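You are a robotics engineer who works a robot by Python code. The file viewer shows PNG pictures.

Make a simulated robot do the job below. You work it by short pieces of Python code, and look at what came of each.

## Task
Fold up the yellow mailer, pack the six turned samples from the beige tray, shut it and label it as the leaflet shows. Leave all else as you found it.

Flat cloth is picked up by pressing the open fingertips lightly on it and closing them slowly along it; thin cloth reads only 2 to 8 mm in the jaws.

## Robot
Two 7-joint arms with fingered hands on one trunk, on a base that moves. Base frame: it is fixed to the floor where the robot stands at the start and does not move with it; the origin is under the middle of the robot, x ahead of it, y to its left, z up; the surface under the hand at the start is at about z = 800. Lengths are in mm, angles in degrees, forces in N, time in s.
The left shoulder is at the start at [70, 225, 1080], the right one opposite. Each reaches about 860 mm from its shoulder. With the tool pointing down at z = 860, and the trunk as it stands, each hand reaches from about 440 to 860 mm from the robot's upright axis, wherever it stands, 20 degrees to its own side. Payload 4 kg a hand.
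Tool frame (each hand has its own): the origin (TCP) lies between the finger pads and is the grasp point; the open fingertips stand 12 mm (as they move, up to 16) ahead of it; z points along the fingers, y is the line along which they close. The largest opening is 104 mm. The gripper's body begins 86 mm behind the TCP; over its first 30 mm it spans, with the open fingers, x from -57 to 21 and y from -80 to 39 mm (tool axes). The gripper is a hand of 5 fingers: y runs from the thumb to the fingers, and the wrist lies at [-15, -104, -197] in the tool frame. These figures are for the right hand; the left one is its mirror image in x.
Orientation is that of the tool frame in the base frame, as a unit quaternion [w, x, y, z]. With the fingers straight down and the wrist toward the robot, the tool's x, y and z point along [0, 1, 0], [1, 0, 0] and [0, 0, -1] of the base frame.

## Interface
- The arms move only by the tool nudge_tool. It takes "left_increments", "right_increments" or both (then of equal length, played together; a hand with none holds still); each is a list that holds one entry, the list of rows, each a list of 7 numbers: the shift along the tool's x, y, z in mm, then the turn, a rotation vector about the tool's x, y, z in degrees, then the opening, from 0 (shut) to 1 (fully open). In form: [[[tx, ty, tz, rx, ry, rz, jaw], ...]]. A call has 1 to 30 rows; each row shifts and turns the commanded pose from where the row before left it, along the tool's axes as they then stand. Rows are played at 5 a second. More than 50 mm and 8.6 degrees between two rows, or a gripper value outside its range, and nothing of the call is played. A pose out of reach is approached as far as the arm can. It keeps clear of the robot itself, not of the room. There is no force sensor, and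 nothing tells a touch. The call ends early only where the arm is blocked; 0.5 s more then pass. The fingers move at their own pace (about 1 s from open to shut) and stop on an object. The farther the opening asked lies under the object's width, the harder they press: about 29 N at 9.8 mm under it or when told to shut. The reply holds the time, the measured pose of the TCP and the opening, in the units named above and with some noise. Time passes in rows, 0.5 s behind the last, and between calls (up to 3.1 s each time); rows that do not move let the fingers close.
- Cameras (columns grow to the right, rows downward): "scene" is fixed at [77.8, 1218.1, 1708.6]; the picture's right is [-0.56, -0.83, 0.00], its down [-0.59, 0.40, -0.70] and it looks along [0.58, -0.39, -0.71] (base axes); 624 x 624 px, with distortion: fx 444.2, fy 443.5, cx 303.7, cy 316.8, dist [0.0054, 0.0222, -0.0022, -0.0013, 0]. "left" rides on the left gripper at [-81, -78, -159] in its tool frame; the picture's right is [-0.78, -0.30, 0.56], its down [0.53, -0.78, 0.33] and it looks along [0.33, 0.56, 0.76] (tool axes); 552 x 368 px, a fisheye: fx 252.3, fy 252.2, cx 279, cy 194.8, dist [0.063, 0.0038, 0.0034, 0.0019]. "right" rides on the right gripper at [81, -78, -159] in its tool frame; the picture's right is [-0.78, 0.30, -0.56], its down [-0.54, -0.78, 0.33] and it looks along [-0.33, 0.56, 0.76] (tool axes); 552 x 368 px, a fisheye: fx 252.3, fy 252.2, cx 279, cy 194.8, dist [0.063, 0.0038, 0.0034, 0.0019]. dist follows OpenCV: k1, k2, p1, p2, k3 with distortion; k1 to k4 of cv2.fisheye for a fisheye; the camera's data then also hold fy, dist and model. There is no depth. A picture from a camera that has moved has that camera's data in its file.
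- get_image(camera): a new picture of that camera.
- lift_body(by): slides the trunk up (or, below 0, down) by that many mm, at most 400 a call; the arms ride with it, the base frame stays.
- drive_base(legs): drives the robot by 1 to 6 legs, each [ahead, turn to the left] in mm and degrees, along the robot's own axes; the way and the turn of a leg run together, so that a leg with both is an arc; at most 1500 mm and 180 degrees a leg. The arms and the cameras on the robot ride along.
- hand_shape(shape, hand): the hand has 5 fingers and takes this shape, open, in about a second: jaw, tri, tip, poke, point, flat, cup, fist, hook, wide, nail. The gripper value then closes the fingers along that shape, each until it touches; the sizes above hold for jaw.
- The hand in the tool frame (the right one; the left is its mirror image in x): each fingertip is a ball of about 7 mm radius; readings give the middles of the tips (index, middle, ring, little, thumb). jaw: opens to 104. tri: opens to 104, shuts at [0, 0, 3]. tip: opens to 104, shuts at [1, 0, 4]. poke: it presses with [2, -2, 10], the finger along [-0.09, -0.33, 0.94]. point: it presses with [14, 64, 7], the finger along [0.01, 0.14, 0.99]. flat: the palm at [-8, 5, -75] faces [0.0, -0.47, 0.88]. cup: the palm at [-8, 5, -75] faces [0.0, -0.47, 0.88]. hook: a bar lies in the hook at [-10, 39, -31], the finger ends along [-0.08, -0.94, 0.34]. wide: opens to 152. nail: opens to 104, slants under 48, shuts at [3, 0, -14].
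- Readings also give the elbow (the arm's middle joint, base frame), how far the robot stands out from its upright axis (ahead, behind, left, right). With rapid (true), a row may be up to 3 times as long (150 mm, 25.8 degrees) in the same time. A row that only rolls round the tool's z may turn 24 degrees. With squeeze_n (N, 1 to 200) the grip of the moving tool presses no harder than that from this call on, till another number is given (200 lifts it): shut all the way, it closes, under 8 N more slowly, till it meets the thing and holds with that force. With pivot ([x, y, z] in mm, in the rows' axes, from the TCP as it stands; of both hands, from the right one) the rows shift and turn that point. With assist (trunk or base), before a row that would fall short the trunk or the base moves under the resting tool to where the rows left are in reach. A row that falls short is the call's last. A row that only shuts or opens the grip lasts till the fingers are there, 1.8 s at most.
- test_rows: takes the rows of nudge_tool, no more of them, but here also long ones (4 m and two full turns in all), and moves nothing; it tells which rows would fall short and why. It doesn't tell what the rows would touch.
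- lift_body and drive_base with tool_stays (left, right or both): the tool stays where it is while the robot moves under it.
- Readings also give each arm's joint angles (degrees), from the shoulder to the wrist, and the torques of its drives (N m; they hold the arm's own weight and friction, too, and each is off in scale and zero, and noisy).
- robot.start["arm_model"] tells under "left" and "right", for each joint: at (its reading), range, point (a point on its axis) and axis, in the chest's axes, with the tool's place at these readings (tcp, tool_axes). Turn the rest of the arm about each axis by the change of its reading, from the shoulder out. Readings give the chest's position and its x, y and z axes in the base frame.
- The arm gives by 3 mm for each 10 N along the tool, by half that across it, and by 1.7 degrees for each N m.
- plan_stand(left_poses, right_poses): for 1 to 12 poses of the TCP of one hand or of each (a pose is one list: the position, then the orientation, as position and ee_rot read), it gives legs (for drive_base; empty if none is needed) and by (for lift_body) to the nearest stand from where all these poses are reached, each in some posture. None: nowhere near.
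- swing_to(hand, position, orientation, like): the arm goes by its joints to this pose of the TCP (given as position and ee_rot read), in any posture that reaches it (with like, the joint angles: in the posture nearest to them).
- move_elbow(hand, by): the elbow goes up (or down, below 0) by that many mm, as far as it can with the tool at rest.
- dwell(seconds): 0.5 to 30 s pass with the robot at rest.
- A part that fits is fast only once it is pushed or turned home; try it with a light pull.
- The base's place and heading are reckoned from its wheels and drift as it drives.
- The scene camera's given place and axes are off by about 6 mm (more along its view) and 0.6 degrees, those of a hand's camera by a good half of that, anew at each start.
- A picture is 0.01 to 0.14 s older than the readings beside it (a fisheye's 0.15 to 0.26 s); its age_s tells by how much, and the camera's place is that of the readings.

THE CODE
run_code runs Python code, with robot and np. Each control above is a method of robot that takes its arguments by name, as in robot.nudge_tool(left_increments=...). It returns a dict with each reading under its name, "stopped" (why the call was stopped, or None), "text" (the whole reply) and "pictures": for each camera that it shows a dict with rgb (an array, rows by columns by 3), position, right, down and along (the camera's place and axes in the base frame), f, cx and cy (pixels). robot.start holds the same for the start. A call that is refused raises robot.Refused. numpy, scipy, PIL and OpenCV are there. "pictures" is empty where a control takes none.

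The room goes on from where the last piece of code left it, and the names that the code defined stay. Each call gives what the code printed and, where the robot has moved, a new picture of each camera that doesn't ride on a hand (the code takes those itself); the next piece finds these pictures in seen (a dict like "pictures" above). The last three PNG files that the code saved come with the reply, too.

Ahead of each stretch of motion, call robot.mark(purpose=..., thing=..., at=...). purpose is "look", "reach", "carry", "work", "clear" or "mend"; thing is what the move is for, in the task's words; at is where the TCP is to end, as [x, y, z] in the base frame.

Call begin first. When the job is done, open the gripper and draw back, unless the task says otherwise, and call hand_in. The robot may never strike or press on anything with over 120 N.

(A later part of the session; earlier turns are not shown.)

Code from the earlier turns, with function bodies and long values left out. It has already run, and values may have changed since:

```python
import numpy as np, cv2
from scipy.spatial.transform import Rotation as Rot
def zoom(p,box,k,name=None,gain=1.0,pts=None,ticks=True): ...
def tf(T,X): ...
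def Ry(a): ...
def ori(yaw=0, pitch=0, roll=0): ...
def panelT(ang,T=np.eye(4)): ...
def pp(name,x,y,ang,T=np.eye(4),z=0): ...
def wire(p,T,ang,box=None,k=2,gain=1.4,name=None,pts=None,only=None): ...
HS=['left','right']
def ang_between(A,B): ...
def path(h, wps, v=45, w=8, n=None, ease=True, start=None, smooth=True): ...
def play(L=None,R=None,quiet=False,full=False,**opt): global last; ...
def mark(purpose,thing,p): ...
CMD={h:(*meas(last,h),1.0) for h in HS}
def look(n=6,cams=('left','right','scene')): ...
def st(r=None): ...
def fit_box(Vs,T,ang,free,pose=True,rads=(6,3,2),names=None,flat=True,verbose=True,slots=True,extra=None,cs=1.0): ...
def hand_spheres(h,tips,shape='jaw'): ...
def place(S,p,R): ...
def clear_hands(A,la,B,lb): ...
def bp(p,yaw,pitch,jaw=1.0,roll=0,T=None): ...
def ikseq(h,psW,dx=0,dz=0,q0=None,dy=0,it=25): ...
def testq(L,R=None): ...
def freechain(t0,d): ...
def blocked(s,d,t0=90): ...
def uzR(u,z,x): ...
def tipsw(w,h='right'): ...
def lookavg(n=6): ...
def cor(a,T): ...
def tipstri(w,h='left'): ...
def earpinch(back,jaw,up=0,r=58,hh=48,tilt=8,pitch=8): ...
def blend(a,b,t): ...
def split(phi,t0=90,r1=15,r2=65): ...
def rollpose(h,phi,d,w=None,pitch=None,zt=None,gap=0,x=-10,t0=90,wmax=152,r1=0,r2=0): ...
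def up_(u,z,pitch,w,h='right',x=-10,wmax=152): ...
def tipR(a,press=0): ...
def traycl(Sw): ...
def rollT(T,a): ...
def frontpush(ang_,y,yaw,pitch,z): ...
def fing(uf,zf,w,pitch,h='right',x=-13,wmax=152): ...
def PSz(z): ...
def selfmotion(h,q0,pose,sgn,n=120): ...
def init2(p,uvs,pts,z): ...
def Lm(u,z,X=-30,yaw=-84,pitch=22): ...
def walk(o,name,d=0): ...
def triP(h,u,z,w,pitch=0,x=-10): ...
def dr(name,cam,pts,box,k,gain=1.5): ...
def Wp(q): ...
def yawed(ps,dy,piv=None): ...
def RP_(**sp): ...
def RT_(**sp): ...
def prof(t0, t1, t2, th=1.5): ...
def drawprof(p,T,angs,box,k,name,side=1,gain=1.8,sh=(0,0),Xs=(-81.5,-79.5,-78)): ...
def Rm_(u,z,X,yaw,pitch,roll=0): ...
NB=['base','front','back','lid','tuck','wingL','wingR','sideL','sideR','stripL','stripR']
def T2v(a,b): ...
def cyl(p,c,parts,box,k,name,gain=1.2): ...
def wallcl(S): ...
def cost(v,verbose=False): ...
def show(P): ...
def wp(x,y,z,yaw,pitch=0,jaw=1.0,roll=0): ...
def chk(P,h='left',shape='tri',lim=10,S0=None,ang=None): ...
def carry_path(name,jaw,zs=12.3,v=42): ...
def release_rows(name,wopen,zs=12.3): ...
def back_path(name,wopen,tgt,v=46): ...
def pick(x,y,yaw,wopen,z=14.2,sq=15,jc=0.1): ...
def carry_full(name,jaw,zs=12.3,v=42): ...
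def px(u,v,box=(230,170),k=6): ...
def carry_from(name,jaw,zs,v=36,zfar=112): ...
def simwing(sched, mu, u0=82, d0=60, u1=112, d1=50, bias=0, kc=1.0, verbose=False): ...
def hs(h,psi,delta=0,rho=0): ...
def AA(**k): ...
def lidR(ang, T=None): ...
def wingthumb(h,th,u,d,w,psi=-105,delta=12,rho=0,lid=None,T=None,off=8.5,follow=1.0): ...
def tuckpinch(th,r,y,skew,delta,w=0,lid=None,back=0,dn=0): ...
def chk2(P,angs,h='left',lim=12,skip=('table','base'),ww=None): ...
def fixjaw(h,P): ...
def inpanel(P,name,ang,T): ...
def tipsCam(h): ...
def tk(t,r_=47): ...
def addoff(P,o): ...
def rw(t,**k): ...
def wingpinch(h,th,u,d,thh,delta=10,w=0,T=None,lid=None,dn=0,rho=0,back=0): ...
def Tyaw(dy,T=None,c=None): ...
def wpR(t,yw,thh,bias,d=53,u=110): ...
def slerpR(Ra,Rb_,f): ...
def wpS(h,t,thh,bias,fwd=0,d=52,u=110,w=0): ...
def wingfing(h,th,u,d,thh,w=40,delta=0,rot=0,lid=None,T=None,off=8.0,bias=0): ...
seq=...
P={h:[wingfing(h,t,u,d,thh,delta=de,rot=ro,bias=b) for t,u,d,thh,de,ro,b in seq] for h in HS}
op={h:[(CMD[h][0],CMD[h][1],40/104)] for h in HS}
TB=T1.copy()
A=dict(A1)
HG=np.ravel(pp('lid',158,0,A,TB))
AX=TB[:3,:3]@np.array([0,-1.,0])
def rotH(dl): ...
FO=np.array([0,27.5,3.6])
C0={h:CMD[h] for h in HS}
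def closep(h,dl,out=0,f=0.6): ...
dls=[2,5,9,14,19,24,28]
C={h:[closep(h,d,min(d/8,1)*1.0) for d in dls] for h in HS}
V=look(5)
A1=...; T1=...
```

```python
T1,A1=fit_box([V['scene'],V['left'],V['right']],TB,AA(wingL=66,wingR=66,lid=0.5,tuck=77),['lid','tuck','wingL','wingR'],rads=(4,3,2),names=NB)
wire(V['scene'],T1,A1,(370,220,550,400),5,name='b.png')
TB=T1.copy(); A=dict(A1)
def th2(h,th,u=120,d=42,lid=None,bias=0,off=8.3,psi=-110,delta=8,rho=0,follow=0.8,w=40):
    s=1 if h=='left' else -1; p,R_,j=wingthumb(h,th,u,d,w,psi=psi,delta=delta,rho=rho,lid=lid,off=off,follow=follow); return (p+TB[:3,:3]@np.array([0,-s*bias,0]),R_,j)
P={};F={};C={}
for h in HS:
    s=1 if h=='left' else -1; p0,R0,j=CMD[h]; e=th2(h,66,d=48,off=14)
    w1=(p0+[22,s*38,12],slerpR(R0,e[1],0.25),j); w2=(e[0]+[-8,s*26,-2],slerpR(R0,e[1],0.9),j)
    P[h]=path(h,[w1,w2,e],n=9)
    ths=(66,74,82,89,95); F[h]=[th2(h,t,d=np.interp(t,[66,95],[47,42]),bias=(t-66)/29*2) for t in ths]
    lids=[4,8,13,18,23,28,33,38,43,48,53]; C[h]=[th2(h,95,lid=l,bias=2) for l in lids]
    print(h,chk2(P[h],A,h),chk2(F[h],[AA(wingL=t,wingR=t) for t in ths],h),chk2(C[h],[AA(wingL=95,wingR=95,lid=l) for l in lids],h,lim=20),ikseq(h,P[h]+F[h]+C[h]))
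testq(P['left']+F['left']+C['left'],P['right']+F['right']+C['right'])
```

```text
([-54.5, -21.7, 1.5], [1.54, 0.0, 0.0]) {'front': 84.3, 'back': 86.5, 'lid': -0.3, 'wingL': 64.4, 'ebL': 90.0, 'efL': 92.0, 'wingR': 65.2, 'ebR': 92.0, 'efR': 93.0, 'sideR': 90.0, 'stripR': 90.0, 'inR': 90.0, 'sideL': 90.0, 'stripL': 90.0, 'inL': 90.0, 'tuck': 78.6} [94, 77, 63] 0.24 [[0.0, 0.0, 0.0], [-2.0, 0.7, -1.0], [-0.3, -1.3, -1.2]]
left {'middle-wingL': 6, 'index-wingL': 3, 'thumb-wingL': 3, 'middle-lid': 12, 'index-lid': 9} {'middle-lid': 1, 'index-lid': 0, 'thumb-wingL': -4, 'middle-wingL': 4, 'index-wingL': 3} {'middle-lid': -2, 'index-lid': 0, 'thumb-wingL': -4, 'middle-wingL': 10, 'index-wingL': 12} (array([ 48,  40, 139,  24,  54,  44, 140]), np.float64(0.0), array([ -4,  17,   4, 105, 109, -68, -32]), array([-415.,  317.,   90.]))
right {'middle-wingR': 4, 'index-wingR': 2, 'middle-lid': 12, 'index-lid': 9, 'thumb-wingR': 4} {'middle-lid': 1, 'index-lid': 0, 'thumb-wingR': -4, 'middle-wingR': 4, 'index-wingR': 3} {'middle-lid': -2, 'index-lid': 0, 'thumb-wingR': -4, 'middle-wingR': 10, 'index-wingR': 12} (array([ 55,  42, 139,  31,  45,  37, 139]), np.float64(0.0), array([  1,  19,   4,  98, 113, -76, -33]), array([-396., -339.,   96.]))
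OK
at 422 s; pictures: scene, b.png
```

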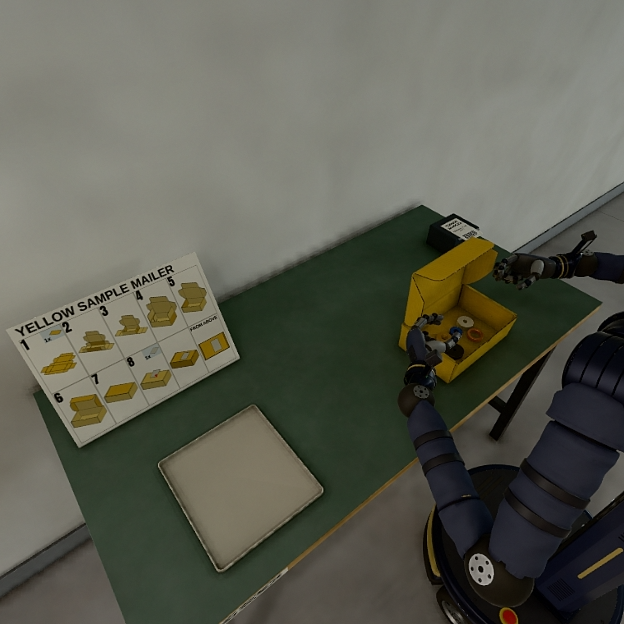

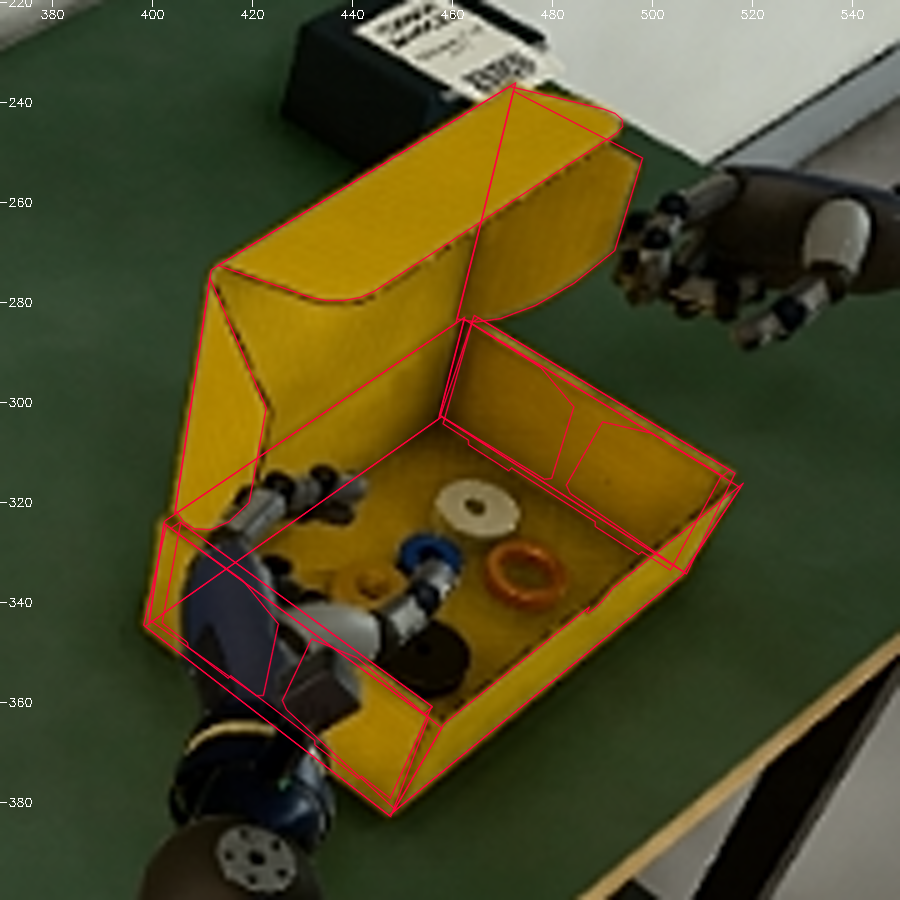

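```python
for h in HS:
    s=1 if h=='left' else -1; p0,R0,j=CMD[h]; e=th2(h,66,d=48,off=13)
    w1=(p0+[14,s*46,10],slerpR(R0,e[1],0.25),j); w2=(e[0]+[-2,s*32,-1],slerpR(R0,e[1],0.9),j)
    P[h]=path(h,[w1,w2,e],n=10)
    ths=(68,76,84,91,95); F[h]=[th2(h,t,d=np.interp(t,[66,95],[46,41]),bias=(t-66)/29*1.5) for t in ths]
    print(h,chk2(P[h],A,h))
mark('mend','both wings of the lid',F['left'][-1][0])
if testq(P['left']+F['left'],P['right']+F['right']):
    r=play(P['left']+F['left'],P['right']+F['right']); st()
    V=look(4)
    T1,A1=fit_box([V['scene'],V['left'],V['right']],TB,AA(wingL=95,wingR=95,lid=1),['lid','tuck','wingL','wingR'],rads=(8,4,2),names=NB)
    for h,k,s in (('left','wingL',1),('right','wingR',-1)):
        t=tipsCam(h); print(h,np.round(inpanel(t,k,A1,T1)[4]-[158,s*118.5,0],1),np.round(inpanel(t,'lid',A1,T1)[:2]-[158,0,0],1).tolist())
    wire(V['left'],T1,A1,(100,100,500,368),3,name='a.png'); wire(V['scene'],T1,A1,(350,190,570,400),4,name='b.png'); wire(V['right'],T1,A1,(50,100,450,368),3,name='c.png')
```

```text
left {'middle-wingL': 10, 'index-wingL': 8, 'thumb-wingL': 2, 'middle-lid': 11, 'index-lid': 9}
right {'middle-wingR': 9, 'index-wingR': 8, 'thumb-wingR': 3, 'middle-lid': 11, 'index-lid': 9}
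OK
t=425.9 stopped=None
 l p=[ 23.7  95.5 200.9] dev=[1.  0.5 2. ] ypr=[  9.6 -28.  -82.5] dang=0.2 w=40.5 el=[-301.  433.  180.] q=[ 22.  42. -26.  97. 119. -49.  17.]
 r p=[  28.1 -133.5  198.9] dev=[-0.8  0.5 -0. ] ypr=[ -5.5 -27.5  82.4] dang=0.2 w=40.8 el=[-290. -454.  204.] q=[ 30.  44. -33.  89. 129. -55.   9.]
  l cmd [ 22.7  95.  198.9] cam dev [ 0.2 -0.2  1.6] rot [ 0.1 -0.1  0.2] meas dev [1.  0.5 2. ] w 40.5 idx [-8.2, 26.7, 3.0] th [-0.5, -28.1, 3.5] tq [11.81, 5.76, 5.09, 5.63, 0.72, 0.37, -0.01]
  r cmd [  28.9 -134.   198.9] cam dev [-0.7  0.2  0.5] rot [-0.1 -0.2  0. ] meas dev [-0.8  0.5 -0. ] w 40.8 idx [7.3, 28.0, 3.7] th [-1.5, -29.1, 2.6] tq [7.42, 8.88, 6.38, 2.92, 0.65, 0.28, -0.03]
([-54.5, -20.9, 1.5], [1.68, 0.0, 0.0]) {'front': 84.3, 'back': 86.5, 'lid': 1.1, 'wingL': 97.3, 'ebL': 90.0, 'efL': 92.0, 'wingR': 93.5, 'ebR': 92.0, 'efR': 93.0, 'sideR': 90.0, 'stripR': 90.0, 'inR': 90.0, 'sideL': 90.0, 'stripL': 90.0, 'inL': 90.0, 'tuck': 75.1} [79, 73, 76] 0.24 [[-0.0, 0.0, 0.0], [-1.2, 0.8, 0.3], [-0.2, 0.0, -0.4]]
left [123.   37.7  -6.1] [[129.4, 100.5, -13.3], [111.2, 101.7, -13.4]]
right [120.  -39.8  -6.8] [[127.3, -101.3, -13.0], [111.1, -103.6, -12.3]]
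at 426 s; pictures: scene, a.png, b.png, c.png
```

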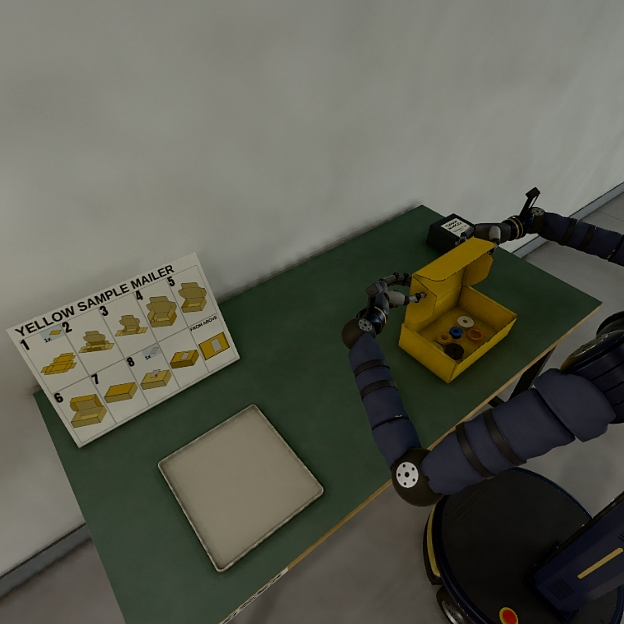

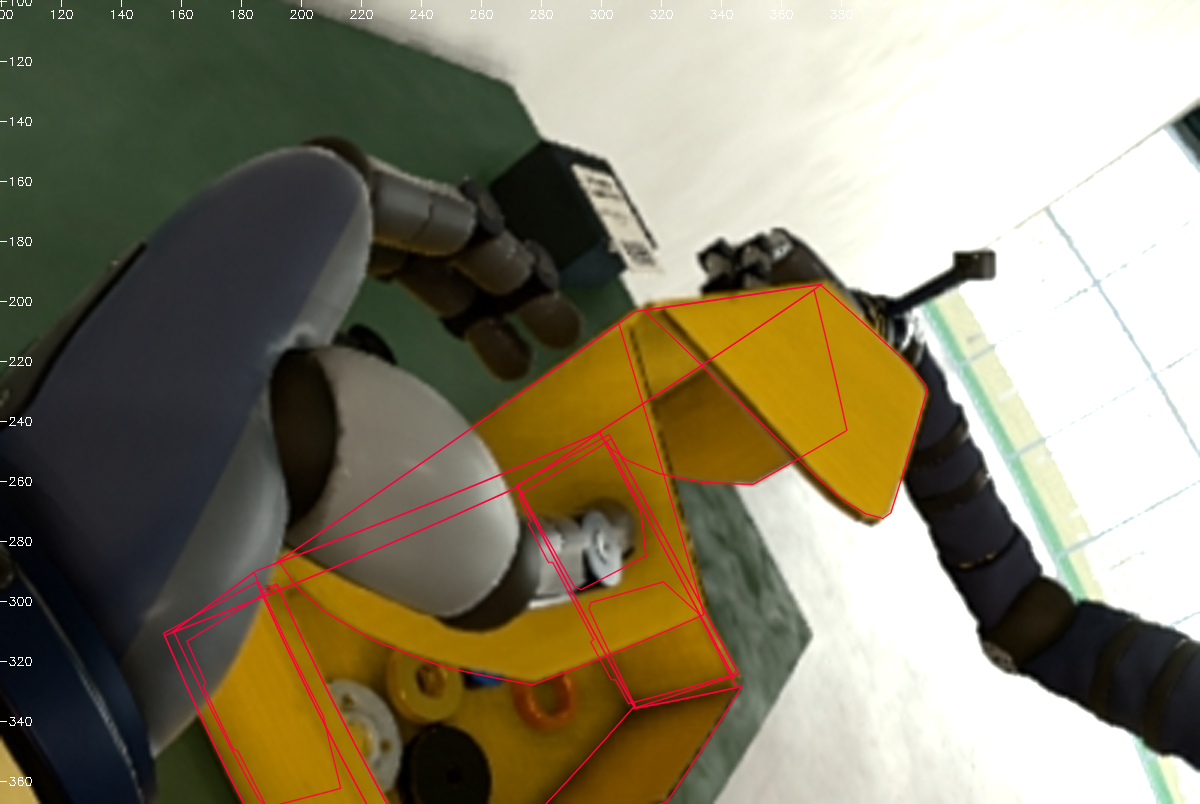

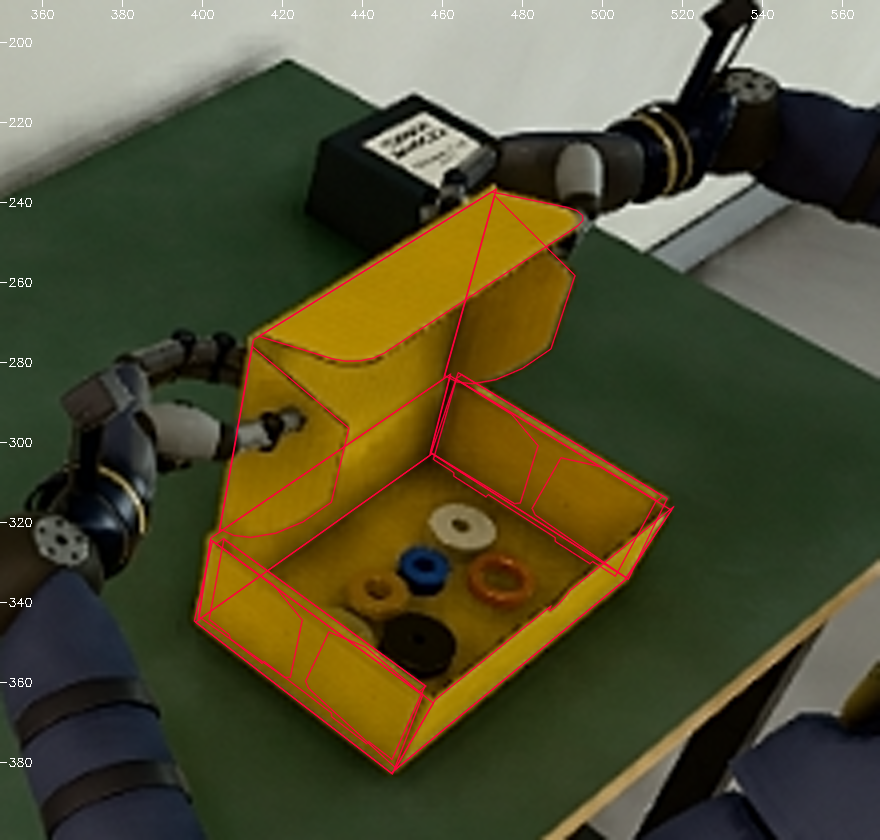

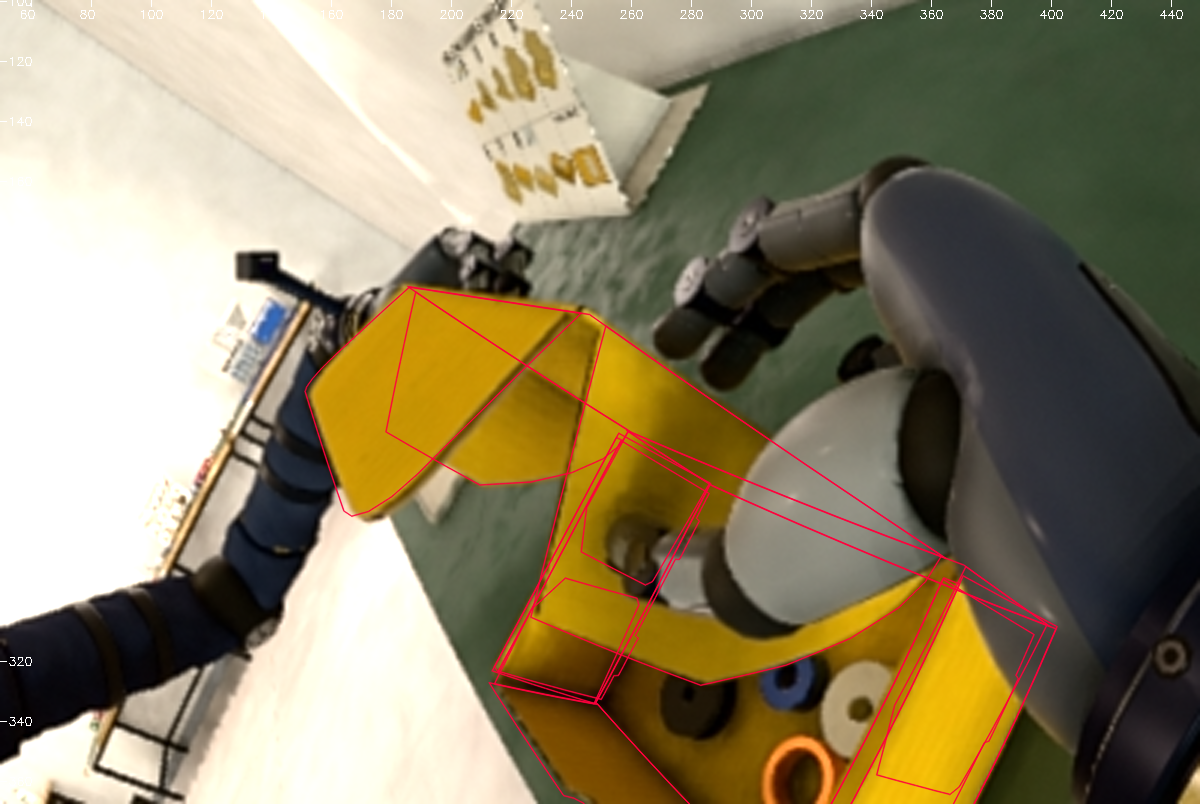

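```python
VLAB4=V; TB=T1.copy(); A=dict(A1)
HG=np.ravel(pp('lid',158,0,A,TB)); AX=TB[:3,:3]@np.array([0,-1.,0]); C0={h:CMD[h] for h in HS}; FO=np.array([0,0,3.3])
dls=[2,5,9,14,19,24,28,31]
C={h:[closep(h,d,-min(d/5,1)*(0.3 if h=='left' else 1.5),f=0.85) for d in dls] for h in HS}
mark('work','lid of the mailer',closep('left',54)[0])
if testq(C['left'],C['right']):
    r=play(C['left'],C['right']); st()
    V=look(4)
    T1,A1=fit_box([V['scene'],V['left'],V['right']],TB,AA(lid=A['lid']+28),['lid','tuck','wingL','wingR'],rads=(8,4,2),names=NB)
    for h,k,s in (('left','wingL',1),('right','wingR',-1)):
        t=tipsCam(h); print(h,np.round(inpanel(t,k,A1,T1)[4]-[158,s*118.5,0],1),np.round(inpanel(t,'lid',A1,T1)[:2]-[158,0,0],1).tolist())
    zoom(V['left'],(100,100,500,368),3,'a.png',1.4); wire(V['scene'],T1,A1,(350,190,570,400),4,name='b.png'); zoom(V['right'],(50,100,450,368),3,'c.png',1.4)
```

```text
OK
t=427.9 stopped=None
 l p=[-37.6  94.8 182.5] dev=[1.1 1.9 3.9] ypr=[-70.6  53.7 -63.8] dang=0.3 w=40.9 el=[-367.  422.  146.] q=[  5.  38. -14. 107. 120. -48. -14.]
 r p=[ -32.5 -136.6  178.3] dev=[ 0.  -2.3 -0.1] ypr=[74.1 54.2 63.7] dang=0.2 w=39.3 el=[-358. -448.  164.] q=[ 11.  42. -19.  99. 131. -54. -21.]
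  l cmd [-38.7  92.9 178.6] cam dev [ 1.2 -0.5  3.3] rot [0.2 0.4 0.2] meas dev [1.1 1.9 3.9] w 40.9 idx [-8.2, 26.7, 3.0] th [0.2, -29.0, 2.3] tq [9.47, 7.07, 3.86, 6.01, 0.79, 0.29, 0.05]
  r cmd [ -32.5 -134.3  178.4] cam dev [-0.7 -2.3 -0.9] rot [-0.1  0.  -0.3] meas dev [ 0.  -2.3 -0.1] w 39.3 idx [9.4, 28.3, 3.8] th [-0.2, -27.5, 3.0] tq [5.25, 9.22, 4.44, 3.84, 0.4, -0.3, -0.02]
([-53.5, -21.5, 1.5], [1.53, 0.0, 0.0]) {'front': 84.3, 'back': 86.5, 'lid': 29.7, 'wingL': 97.1, 'ebL': 90.0, 'efL': 92.0, 'wingR': 102.1, 'ebR': 92.0, 'efR': 93.0, 'sideR': 90.0, 'stripR': 90.0, 'inR': 90.0, 'sideL': 90.0, 'stripL': 90.0, 'inL': 90.0, 'tuck': 68.8} [70, 50, 50] 0.21 [[-0.1, -0.1, 0.1], [0.8, 0.7, -0.4], [-1.1, 1.7, -1.5]]
left [124.6  41.7  -8. ] [[129.0, 100.5, -9.8], [110.9, 101.8, -9.1]]
right [121.  -43.1 -12.9] [[127.0, -101.2, -7.4], [108.7, -104.0, -5.8]]
at 428 s; pictures: scene, a.png, b.png, c.png
```

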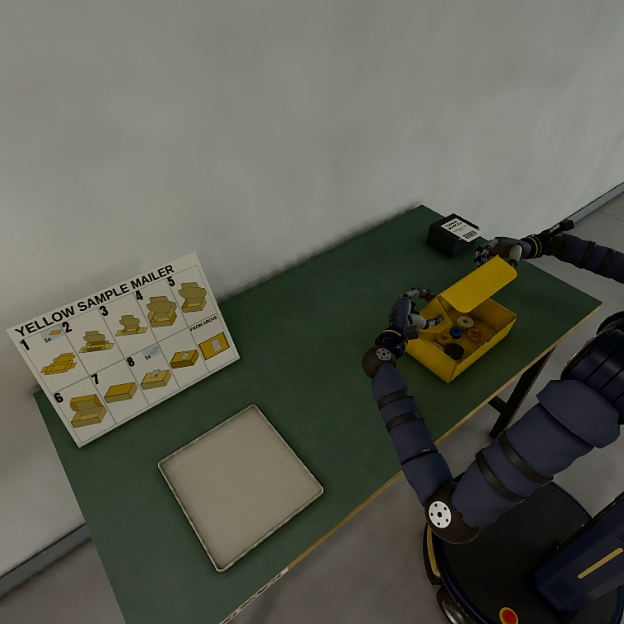

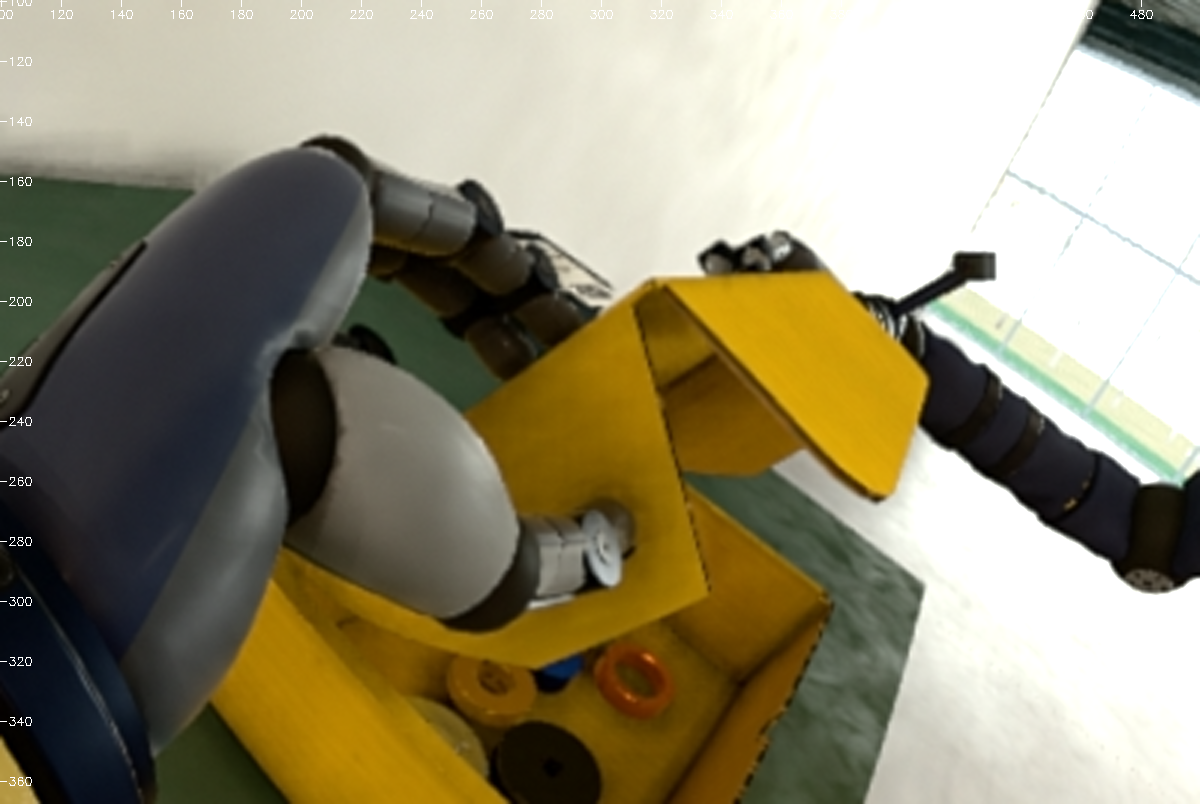

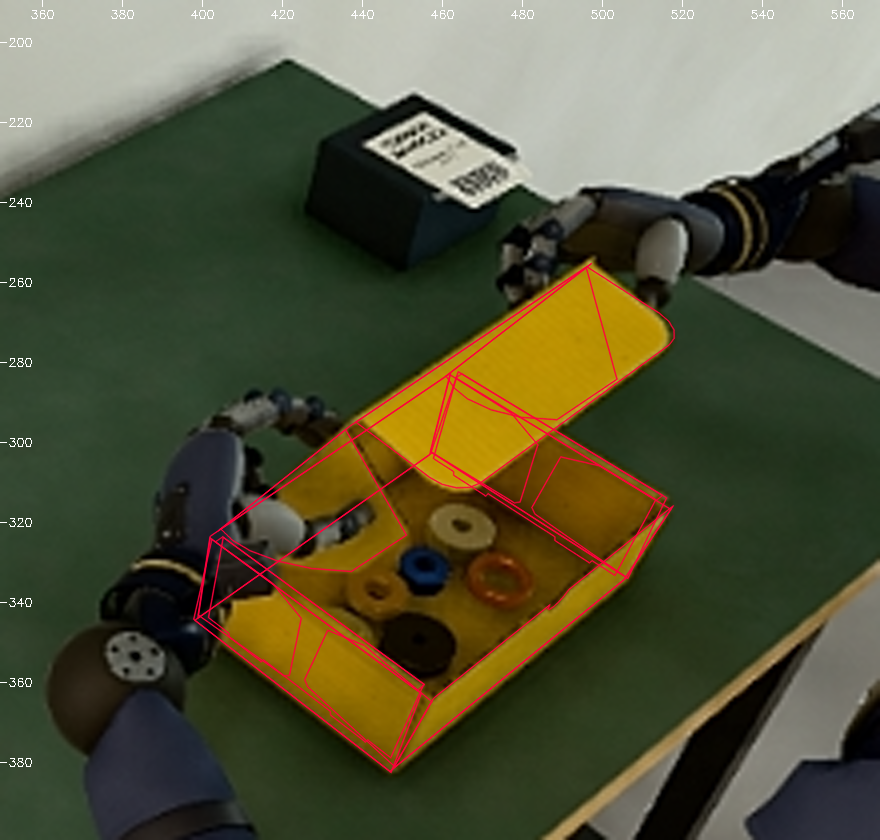

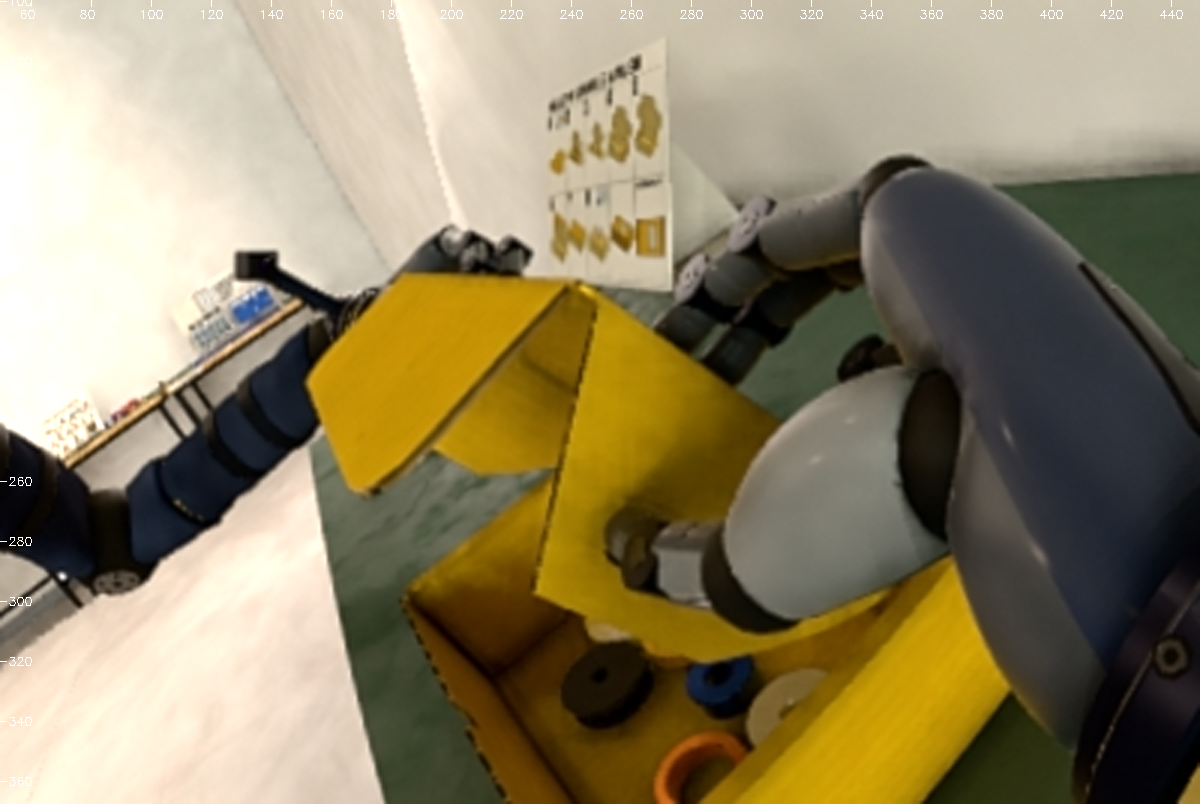

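```python
def closep2(h,dl):
    f=(31*0.85+(dl-31)*0.55)/dl; return closep(h,dl,-(0.3 if h=='left' else 1.5),f=f)
dls=[34,39,44,49,54,58,60]
C={h:[closep2(h,d) for d in dls] for h in HS}
for h in HS:
    print(h,chk2(C[h],[AA(lid=d-1.5,wingL=97,wingR=97) for d in dls],h,lim=30),ikseq(h,C[h]))
if testq(C['left'],C['right']):
    r=play(C['left'],C['right']); st()
    V=look(4)
    T1,A1=fit_box([V['scene'],V['left'],V['right']],TB,AA(lid=58,wingL=96,wingR=96,tuck=72),['lid','tuck'],rads=(8,4,2),names=NB)
    for h,k,s in (('left','wingL',1),('right','wingR',-1)):
        t=tipsCam(h); print(h,np.round(inpanel(t,k,A1,T1)[4]-[158,s*118.5,0],1),np.round(inpanel(t,'lid',A1,T1)[:2]-[158,0,0],1).tolist())
    zoom(V['left'],(100,100,500,368),3,'a.png',1.4); wire(V['scene'],T1,A1,(350,190,570,400),4,name='b.png'); zoom(V['right'],(50,100,450,368),3,'c.png',1.4)
```

```text
left {'little-lid': 25, 'ring-lid': 19, 'middle-lid': -4, 'index-lid': -1, 'index-tuck': 26, 'thumb-wingL': -3, 'middle-wingL': 9, 'index-wingL': 12, 'little-wingL': 24, 'ring-wingL': 18, 'thumb-stripL': 27, 'thumb-inL': 29} (array([ 60,  40, 141,  37,  52,  47, 139]), np.float64(0.0), array([ -6,  17,   4, 105, 109, -68, -33]), array([-426.,  316.,   91.]))
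right {'little-lid': 26, 'ring-lid': 19, 'middle-lid': -5, 'index-lid': -1, 'index-tuck': 26, 'thumb-wingR': -2, 'middle-wingR': 8, 'index-wingR': 11, 'little-wingR': 24, 'ring-wingR': 18, 'thumb-sideR': 30, 'thumb-stripR': 26, 'thumb-inR': 29} (array([ 65,  42, 140,  44,  46,  39, 138]), np.float64(0.0), array([ -1,  19,   4,  98, 113, -76, -34]), array([-407., -339.,   96.]))
OK
t=429.8 stopped=None
 l p=[-78.7  92.7 136.8] dev=[0.2 1.  3.4] ypr=[-76.8  61.  -48.2] dang=0.2 w=40.4 el=[-417.  391.  120.] q=[ -6.  30.  -8. 106. 123. -55. -40.]
 r p=[ -74.3 -137.1  135.5] dev=[-1.8 -1.6  2.6] ypr=[80.3 61.3 48.1] dang=0.2 w=39.3 el=[-402. -422.  142.] q=[  0.  37. -13.  99. 133. -60. -45.]
  l cmd [-78.9  91.7 133.4] cam dev [0.3 0.1 2.9] rot [ 0.2 -0.1  0.2] meas dev [0.2 1.  3.4] w 40.4 idx [-8.2, 26.7, 3.0] th [0.2, -28.3, 2.8] tq [7.45, 5.79, 2.61, 6.58, 1.02, -0.11, 0.15]
  r cmd [ -72.5 -135.5  132.9] cam dev [-1.7 -1.2  1.3] rot [-0.2 -0.2 -0. ] meas dev [-1.8 -1.6  2.6] w 39.3 idx [8.7, 25.9, 3.8] th [-1.3, -26.9, 2.6] tq [3.2, 9.2, 3.57, 2.98, 0.17, -0.36, -0.03]
([-56.2, -22.7, 1.5], [1.43, 0.0, 0.0]) {'front': 84.3, 'back': 86.5, 'lid': 57.4, 'wingL': 96.0, 'ebL': 90.0, 'efL': 92.0, 'wingR': 96.0, 'ebR': 92.0, 'efR': 93.0, 'sideR': 90.0, 'stripR': 90.0, 'inR': 90.0, 'sideL': 90.0, 'stripL': 90.0, 'inL': 90.0, 'tuck': 71.1} [53, 38, 44] 0.2 [[-0.0, 0.0, 0.0], [-0.2, 0.2, 0.6], [-0.6, 0.7, -0.7]]
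left [126.6  41.1  -7.9] [[120.9, 102.0, -9.8], [104.1, 102.7, -7.7]]
right [125.  -42.6  -6.5] [[121.6, -99.8, -6.5], [104.3, -100.8, -4.0]]
at 430 s; pictures: scene, a.png, b.png, c.png
```

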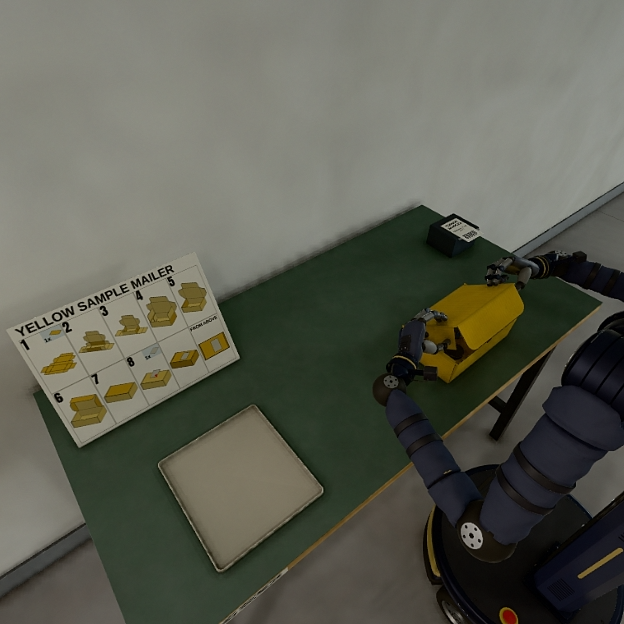

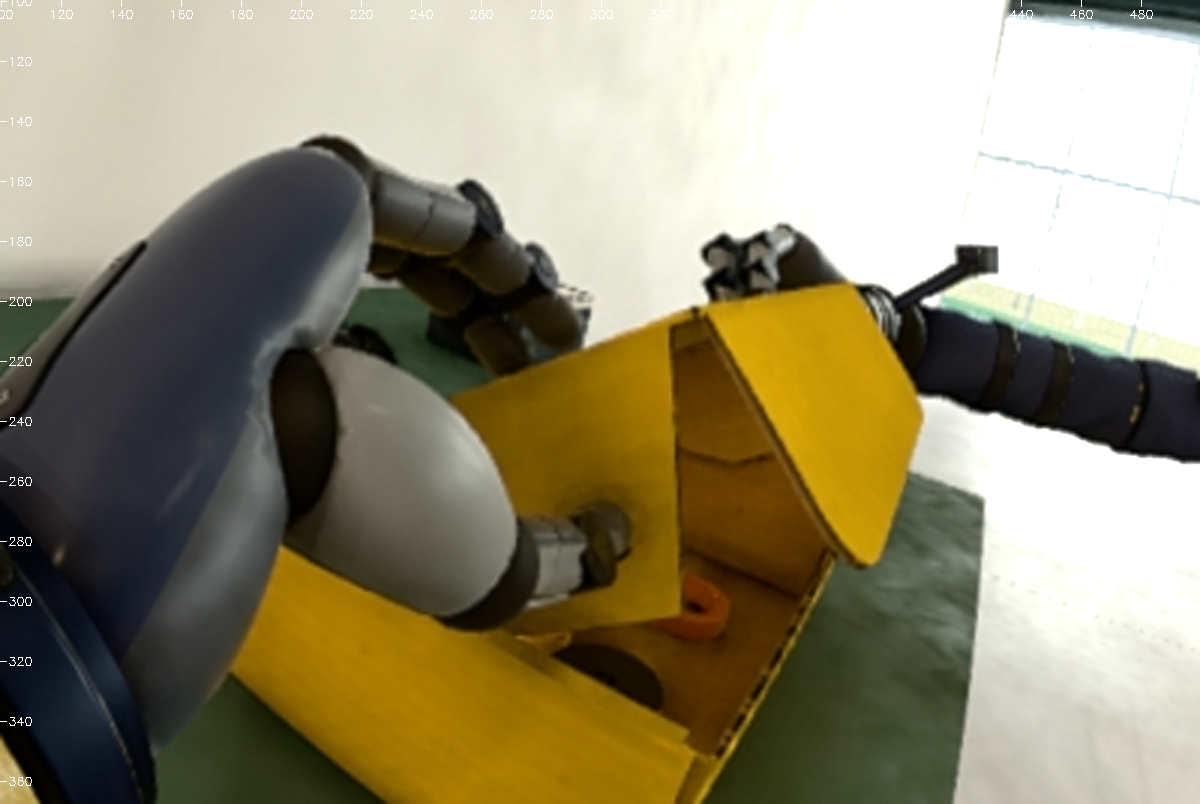

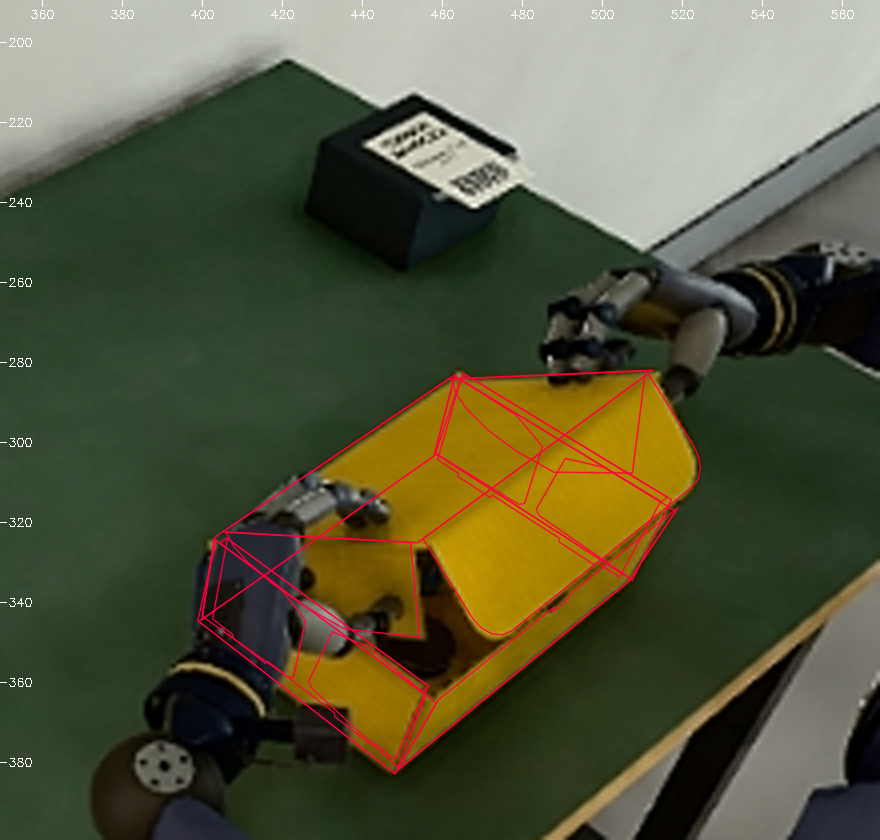

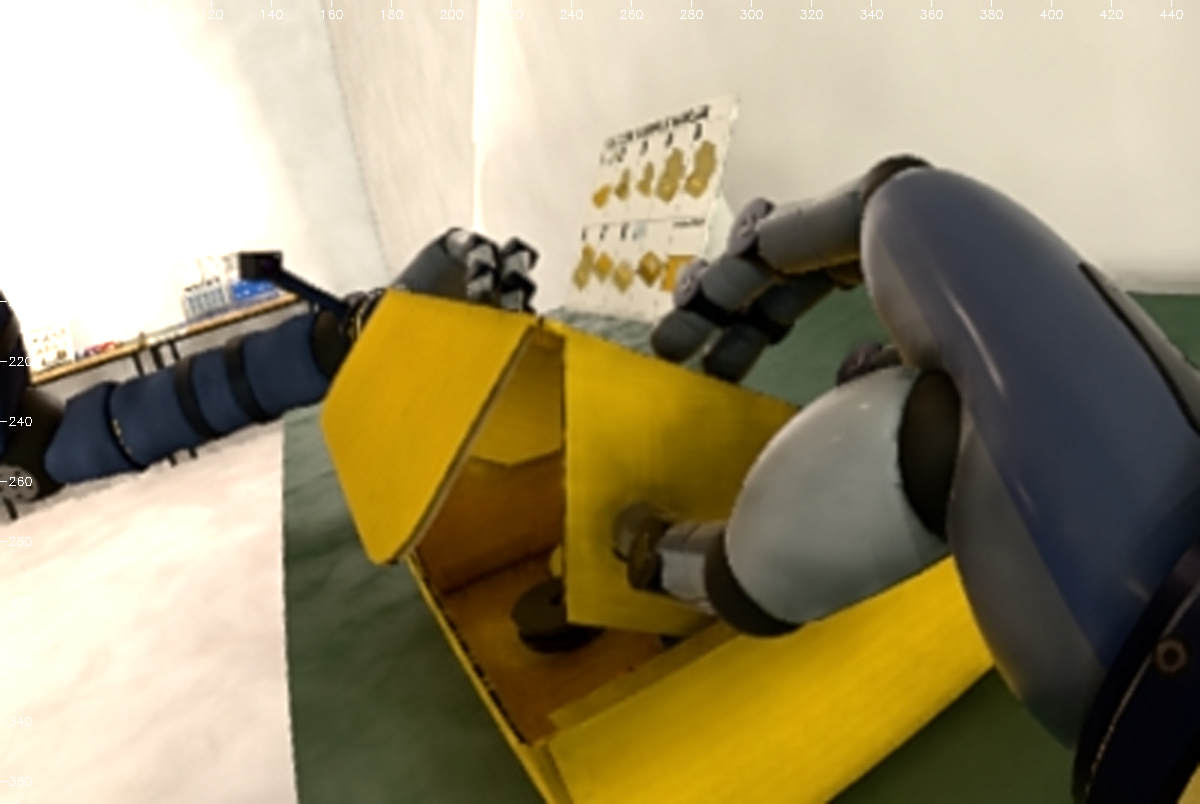

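```python
TB=T1.copy(); A=dict(A1); A['wingL']=A['wingR']=89
def twopt(pt,pf,gam,h='right'):
    y=(pf-pt)/np.linalg.norm(pf-pt); Yb=TB[:3,1]; z0=np.cross(Yb,y); z0/=np.linalg.norm(z0)
    if z0[2]>0: z0=-z0
    R=np.c_[np.cross(y,z0),y,z0]; R=R@Ry(gam); return R
WC=80
def corner(lid,th,r=50,Y=-55,dY=15,gam=35,gap_t=0,gap_f=0,w=WC,thumb=None):
    a=AA(lid=lid,tuck=th); span=w+15.3
    pt=np.ravel(pp('tuck',316+r,Y,a,TB,z=-(8.3+gap_t))) if thumb is None else tf(TB,np.array(thumb,float))
    us=np.linspace(20,157,400); PF=np.array([np.ravel(pp('lid',158+u,Y+dY,a,TB,z=-(9.5+gap_f))) for u in (20,157)]); PF=PF[0]+(PF[1]-PF[0])*((us-20)/137)[:,None]
    D=np.linalg.norm(PF-pt,axis=1); i=np.argmax(D<span); pf=PF[i]
    R=twopt(pt,pf,gam); return ((pt+pf)/2-R[:,2]*3.4,R,w/104),us[i]
for gam in (0,25,45,60):
    sq=[(50,71),(54,80),(58,90),(61,97),(66,97),(70,97)]
    Q=[corner(l,t,gam=gam) for l,t in sq]; Rr=[q[0] for q in Q]
    print(gam,np.round(Rr[3][1][:,2],2),[round(q[1]) for q in Q],round(ang_between(CMD['right'][1],Rr[0][1])),chk2(Rr,[AA(lid=l,tuck=t) for l,t in sq],'right'),ikseq('right',path('right',[Rr[0]],n=10)+Rr))
for pitch in (10,30):
    bs=bp((104,-15,56),-90,pitch,0.0); print(pitch,chk2([bs],A,lim=20),ikseq('left',path('left',[bs],n=12)))
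    S,l=hand_spheres('left',tipstri(0),'tri'); S2,l2=hand_spheres('right',tipstri(WC,'right'),'tri')
    print([clear_hands(place(S,*bs[:2]),l,place(S2,*corner(70,97,gam=g)[0][:2]),l2) for g in (0,25,45)])
```

```text
0 [ 0.1  0.  -1. ] [105, 100, 93, 88, 88, 88] 82 {'middle-lid': 1, 'index-lid': -1, 'thumb-tuck': -1, 'ring-lid': 6, 'ring-tuck': 9, 'little-lid': 10, 'thenar-tuck': 11, 'thumb-front': 11} (array([63, 50, 49,  4, 46, 19, 79]), np.float64(0.0), array([ 53,  36, -90, 140,   0, -96,  82]), array([-203., -412.,  241.]))
25 [ 0.   0.4 -0.9] [105, 100, 93, 88, 88, 88] 64 {'little-lid': -4, 'ring-lid': -4, 'middle-lid': -2, 'index-lid': 2, 'little-tuck': 4, 'thumb-tuck': -1, 'ring-tuck': 3, 'little-wingR': 9, 'thenar-tuck': 5, 'thumb-lid': 11, 'thenar-lid': 8, 'thumb-front': 11} (array([63, 50, 84,  4, 46, 39, 95]), np.float64(0.0), array([ 26,  52, -61, 140,   6, -58,  76]), array([-323., -479.,  215.]))
45 [-0.   0.7 -0.7] [105, 100, 93, 88, 88, 88] 52 {'little-lid': -8, 'ring-lid': -8, 'middle-lid': -5, 'index-lid': 4, 'little-tuck': 3, 'thumb-tuck': -1, 'ring-tuck': -1, 'thenar-tuck': -4, 'little-wingR': -7, 'ring-wingR': 3, 'thenar-lid': -3, 'thumb-lid': 8, 'thenar-wingR': 7, 'thumb-front': 11} (array([ 63,  48, 112,  11,  45,  48, 109]), np.float64(0.0), array([  2,  50, -34, 132,  33, -31,  53]), array([-403., -474.,  187.]))
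60 [-0.1  0.8 -0.5] [105, 100, 93, 88, 88, 88] 48 {'palm-lid': 7, 'thenar-lid': -12, 'middle-lid': -6, 'index-lid': 6, 'little-lid': -9, 'ring-lid': -9, 'thumb-tuck': -6, 'ring-tuck': 7, 'thenar-tuck': -15, 'little-wingR': -7, 'palm-wingR': 8, 'ring-wingR': -2, 'thenar-wingR': -11, 'thumb-lid': 11, 'thumb-front': 11} (array([ 62,  47, 119,  16,  45,  48, 120]), np.float64(0.0), array([ -4,  47, -28, 123,  77, -22,  16]), array([-425., -462.,  174.]))
10 {'thumb-back': 7, 'thenar-back': 16, 'middle-back': 16, 'index-back': -2, 'thumb-lid': 8, 'thenar-lid': 15, 'middle-lid': 17, 'index-lid': -1} (array([ 62,  43,  92,  40,  50,  47, 123]), np.float64(0.0), array([ 48,  20, -55,  79,  82, -64, -49]), array([-168.,  312.,  207.]))
[(67, 'palm', 'middle'), (67, 'index', 'middle'), (66, 'index', 'middle')]
30 {'thumb-back': 7, 'thenar-back': 8, 'middle-back': 17, 'index-back': -2, 'thumb-lid': 8, 'thenar-lid': 7, 'middle-lid': 17, 'index-lid': -1, 'cam-lid': 13, 'cam-wingL': 13} (array([ 61,  39, 110,  40,  50,  46, 102]), np.float64(0.0), array([ 35,  16, -37,  75,  93, -65, -70]), array([-215.,  300.,  156.]))
[(73, 'index', 'index'), (74, 'index', 'index'), (74, 'index', 'middle')]
at 430 s; pictures: none, as the robot has not moved
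```

```python
TIPS0={h:tipstri(0,h)[[0,1,4]] for h in HS}
def touch(h,name,x,y,a,R,gap=0,T=None):
    # closed three-finger tip, its nearest ball just touching the outer face
    T=TB if T is None else T; P=panelT(a,T)[name]; n=-P[:3,2]; c=np.ravel(pp(name,x,y,a,T)); tp=TIPS0[h]@R.T; i=np.argmin(tp@n)
    return (c+n*(8.3+gap)-tp[i],R,0.0)
def Rt(yaw,pitch,roll=0): return TB[:3,:3]@ori(yaw,pitch,roll)
sq=[(50,71),(54,80),(58,90),(61,97),(66,97),(70,97)]; angs=[AA(lid=l,tuck=t) for l,t in sq]
for yaw,pitch in [(35,55),(50,55),(50,40),(30,40),(60,60),(45,25)]:
    Rr=[touch('right','tuck',316+52,-25,a,Rt(yaw,pitch)) for a in angs]
    print(yaw,pitch,round(ang_between(CMD['right'][1],Rr[0][1])),chk2(Rr,angs,'right',lim=14),ikseq('right',path('right',[Rr[0]],n=10)+Rr))
for yaw,pitch in [(-70,30),(-90,35),(-60,15),(-90,15)]:
    L=[touch('left','lid',158+65,5,a,Rt(yaw,pitch)) for a in angs]
    print(yaw,pitch,round(ang_between(CMD['left'][1],L[0][1])),chk2(L,angs,'left',lim=14),ikseq('left',path('left',[L[0]],n=10)+L))
```

```text
35 55 63 {'thumb-tuck': -1, 'middle-tuck': -1, 'index-tuck': 7, 'thumb-front': -4, 'middle-front': 9, 'index-front': 7} (array([ 33,  40, 118,   1,  45,  48, 130]), np.float64(8.5), array([-31,  30, -29, 129,  37,   5, -30]), array([-559., -382.,  149.]))
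50 55 55 {'thumb-tuck': -1, 'middle-tuck': -1, 'index-tuck': 9, 'little-tuck': 4, 'thumb-front': -4, 'little-lid': 10, 'ring-tuck': 11, 'middle-front': 9, 'index-front': 8} (array([ 35,  42, 127,   5,  45,  47,  81]), np.float64(0.0), array([-31,  20, -12, 126, 102, -32, -91]), array([-568., -333.,  130.]))
50 40 55 {'thumb-tuck': -1, 'middle-tuck': -1, 'index-tuck': 7, 'little-lid': 1, 'little-tuck': -2, 'ring-tuck': 5, 'thumb-front': -1, 'ring-lid': 10, 'middle-front': 9, 'index-front': 8} (array([ 48,  46, 117,   1,  45,  47, 134]), np.float64(36.9), array([-17,  42, -30, 135,  38, -19, -14]), array([-484., -441.,  163.]))
30 40 64 {'thumb-tuck': -1, 'middle-tuck': -1, 'index-tuck': 5, 'thumb-front': -1, 'little-tuck': 10, 'middle-front': 9, 'index-front': 7, 'little-lid': 13, 'ring-tuck': 12} (array([ 41,  41, 110,   1,  46,  49, 134]), np.float64(114.9), array([-24,  32, -37, 139, -27, -28,  35]), array([-528., -392.,  140.]))
60 60 51 {'thumb-tuck': -1, 'middle-tuck': -1, 'index-tuck': 11, 'little-tuck': -2, 'ring-tuck': 7, 'little-lid': 6, 'thumb-front': -5, 'middle-front': 9, 'index-front': 8} (array([ 39,  35, 141,  12,  45,  45,  78]), np.float64(0.0), array([-27,  12,  -4, 119, 107, -54, -94]), array([-550., -292.,  110.]))
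45 25 60 {'thumb-tuck': 1, 'middle-tuck': -1, 'index-tuck': 5, 'little-lid': -4, 'little-tuck': -6, 'ring-lid': 4, 'ring-tuck': 0, 'thumb-front': 3, 'middle-front': 9, 'index-front': 7} (array([ 58,  48, 105,   1,  45,  48, 135]), np.float64(114.5), array([ -3,  43, -42, 142,  13, -46,  18]), array([-422., -445.,  158.]))
-70 30 56 {'thumb-lid': -1, 'thenar-lid': 13, 'middle-lid': 11, 'index-lid': 1} (array([ 61,  44, 106,  30,  51,  52, 136]), np.float64(0.0), array([ 25,  32, -41, 114,  66, -45, -24]), array([-279.,  384.,  154.]))
-90 35 58 {'thumb-lid': -1, 'middle-lid': 10, 'index-lid': -1} (array([ 61,  43, 113,  39,  50,  47, 112]), np.float64(0.0), array([ 26,  26, -34, 100,  94, -61, -58]), array([-262.,  352.,  145.]))
-60 15 63 {'thumb-lid': -1, 'middle-lid': 8, 'index-lid': 1} (array([ 61,  46,  89,  26,  51,  53, 136]), np.float64(0.0), array([ 41,  34, -58, 118,  45, -56,  11]), array([-217.,  387.,  200.]))
-90 15 70 {'thumb-lid': -1, 'middle-lid': 6, 'index-lid': -1} (array([ 61,  45,  92,  39,  50,  47, 132]), np.float64(0.0), array([ 46,  33, -55, 102,  86, -60, -39]), array([-197.,  382.,  218.]))
at 430 s; pictures: none, as the robot has not moved
```

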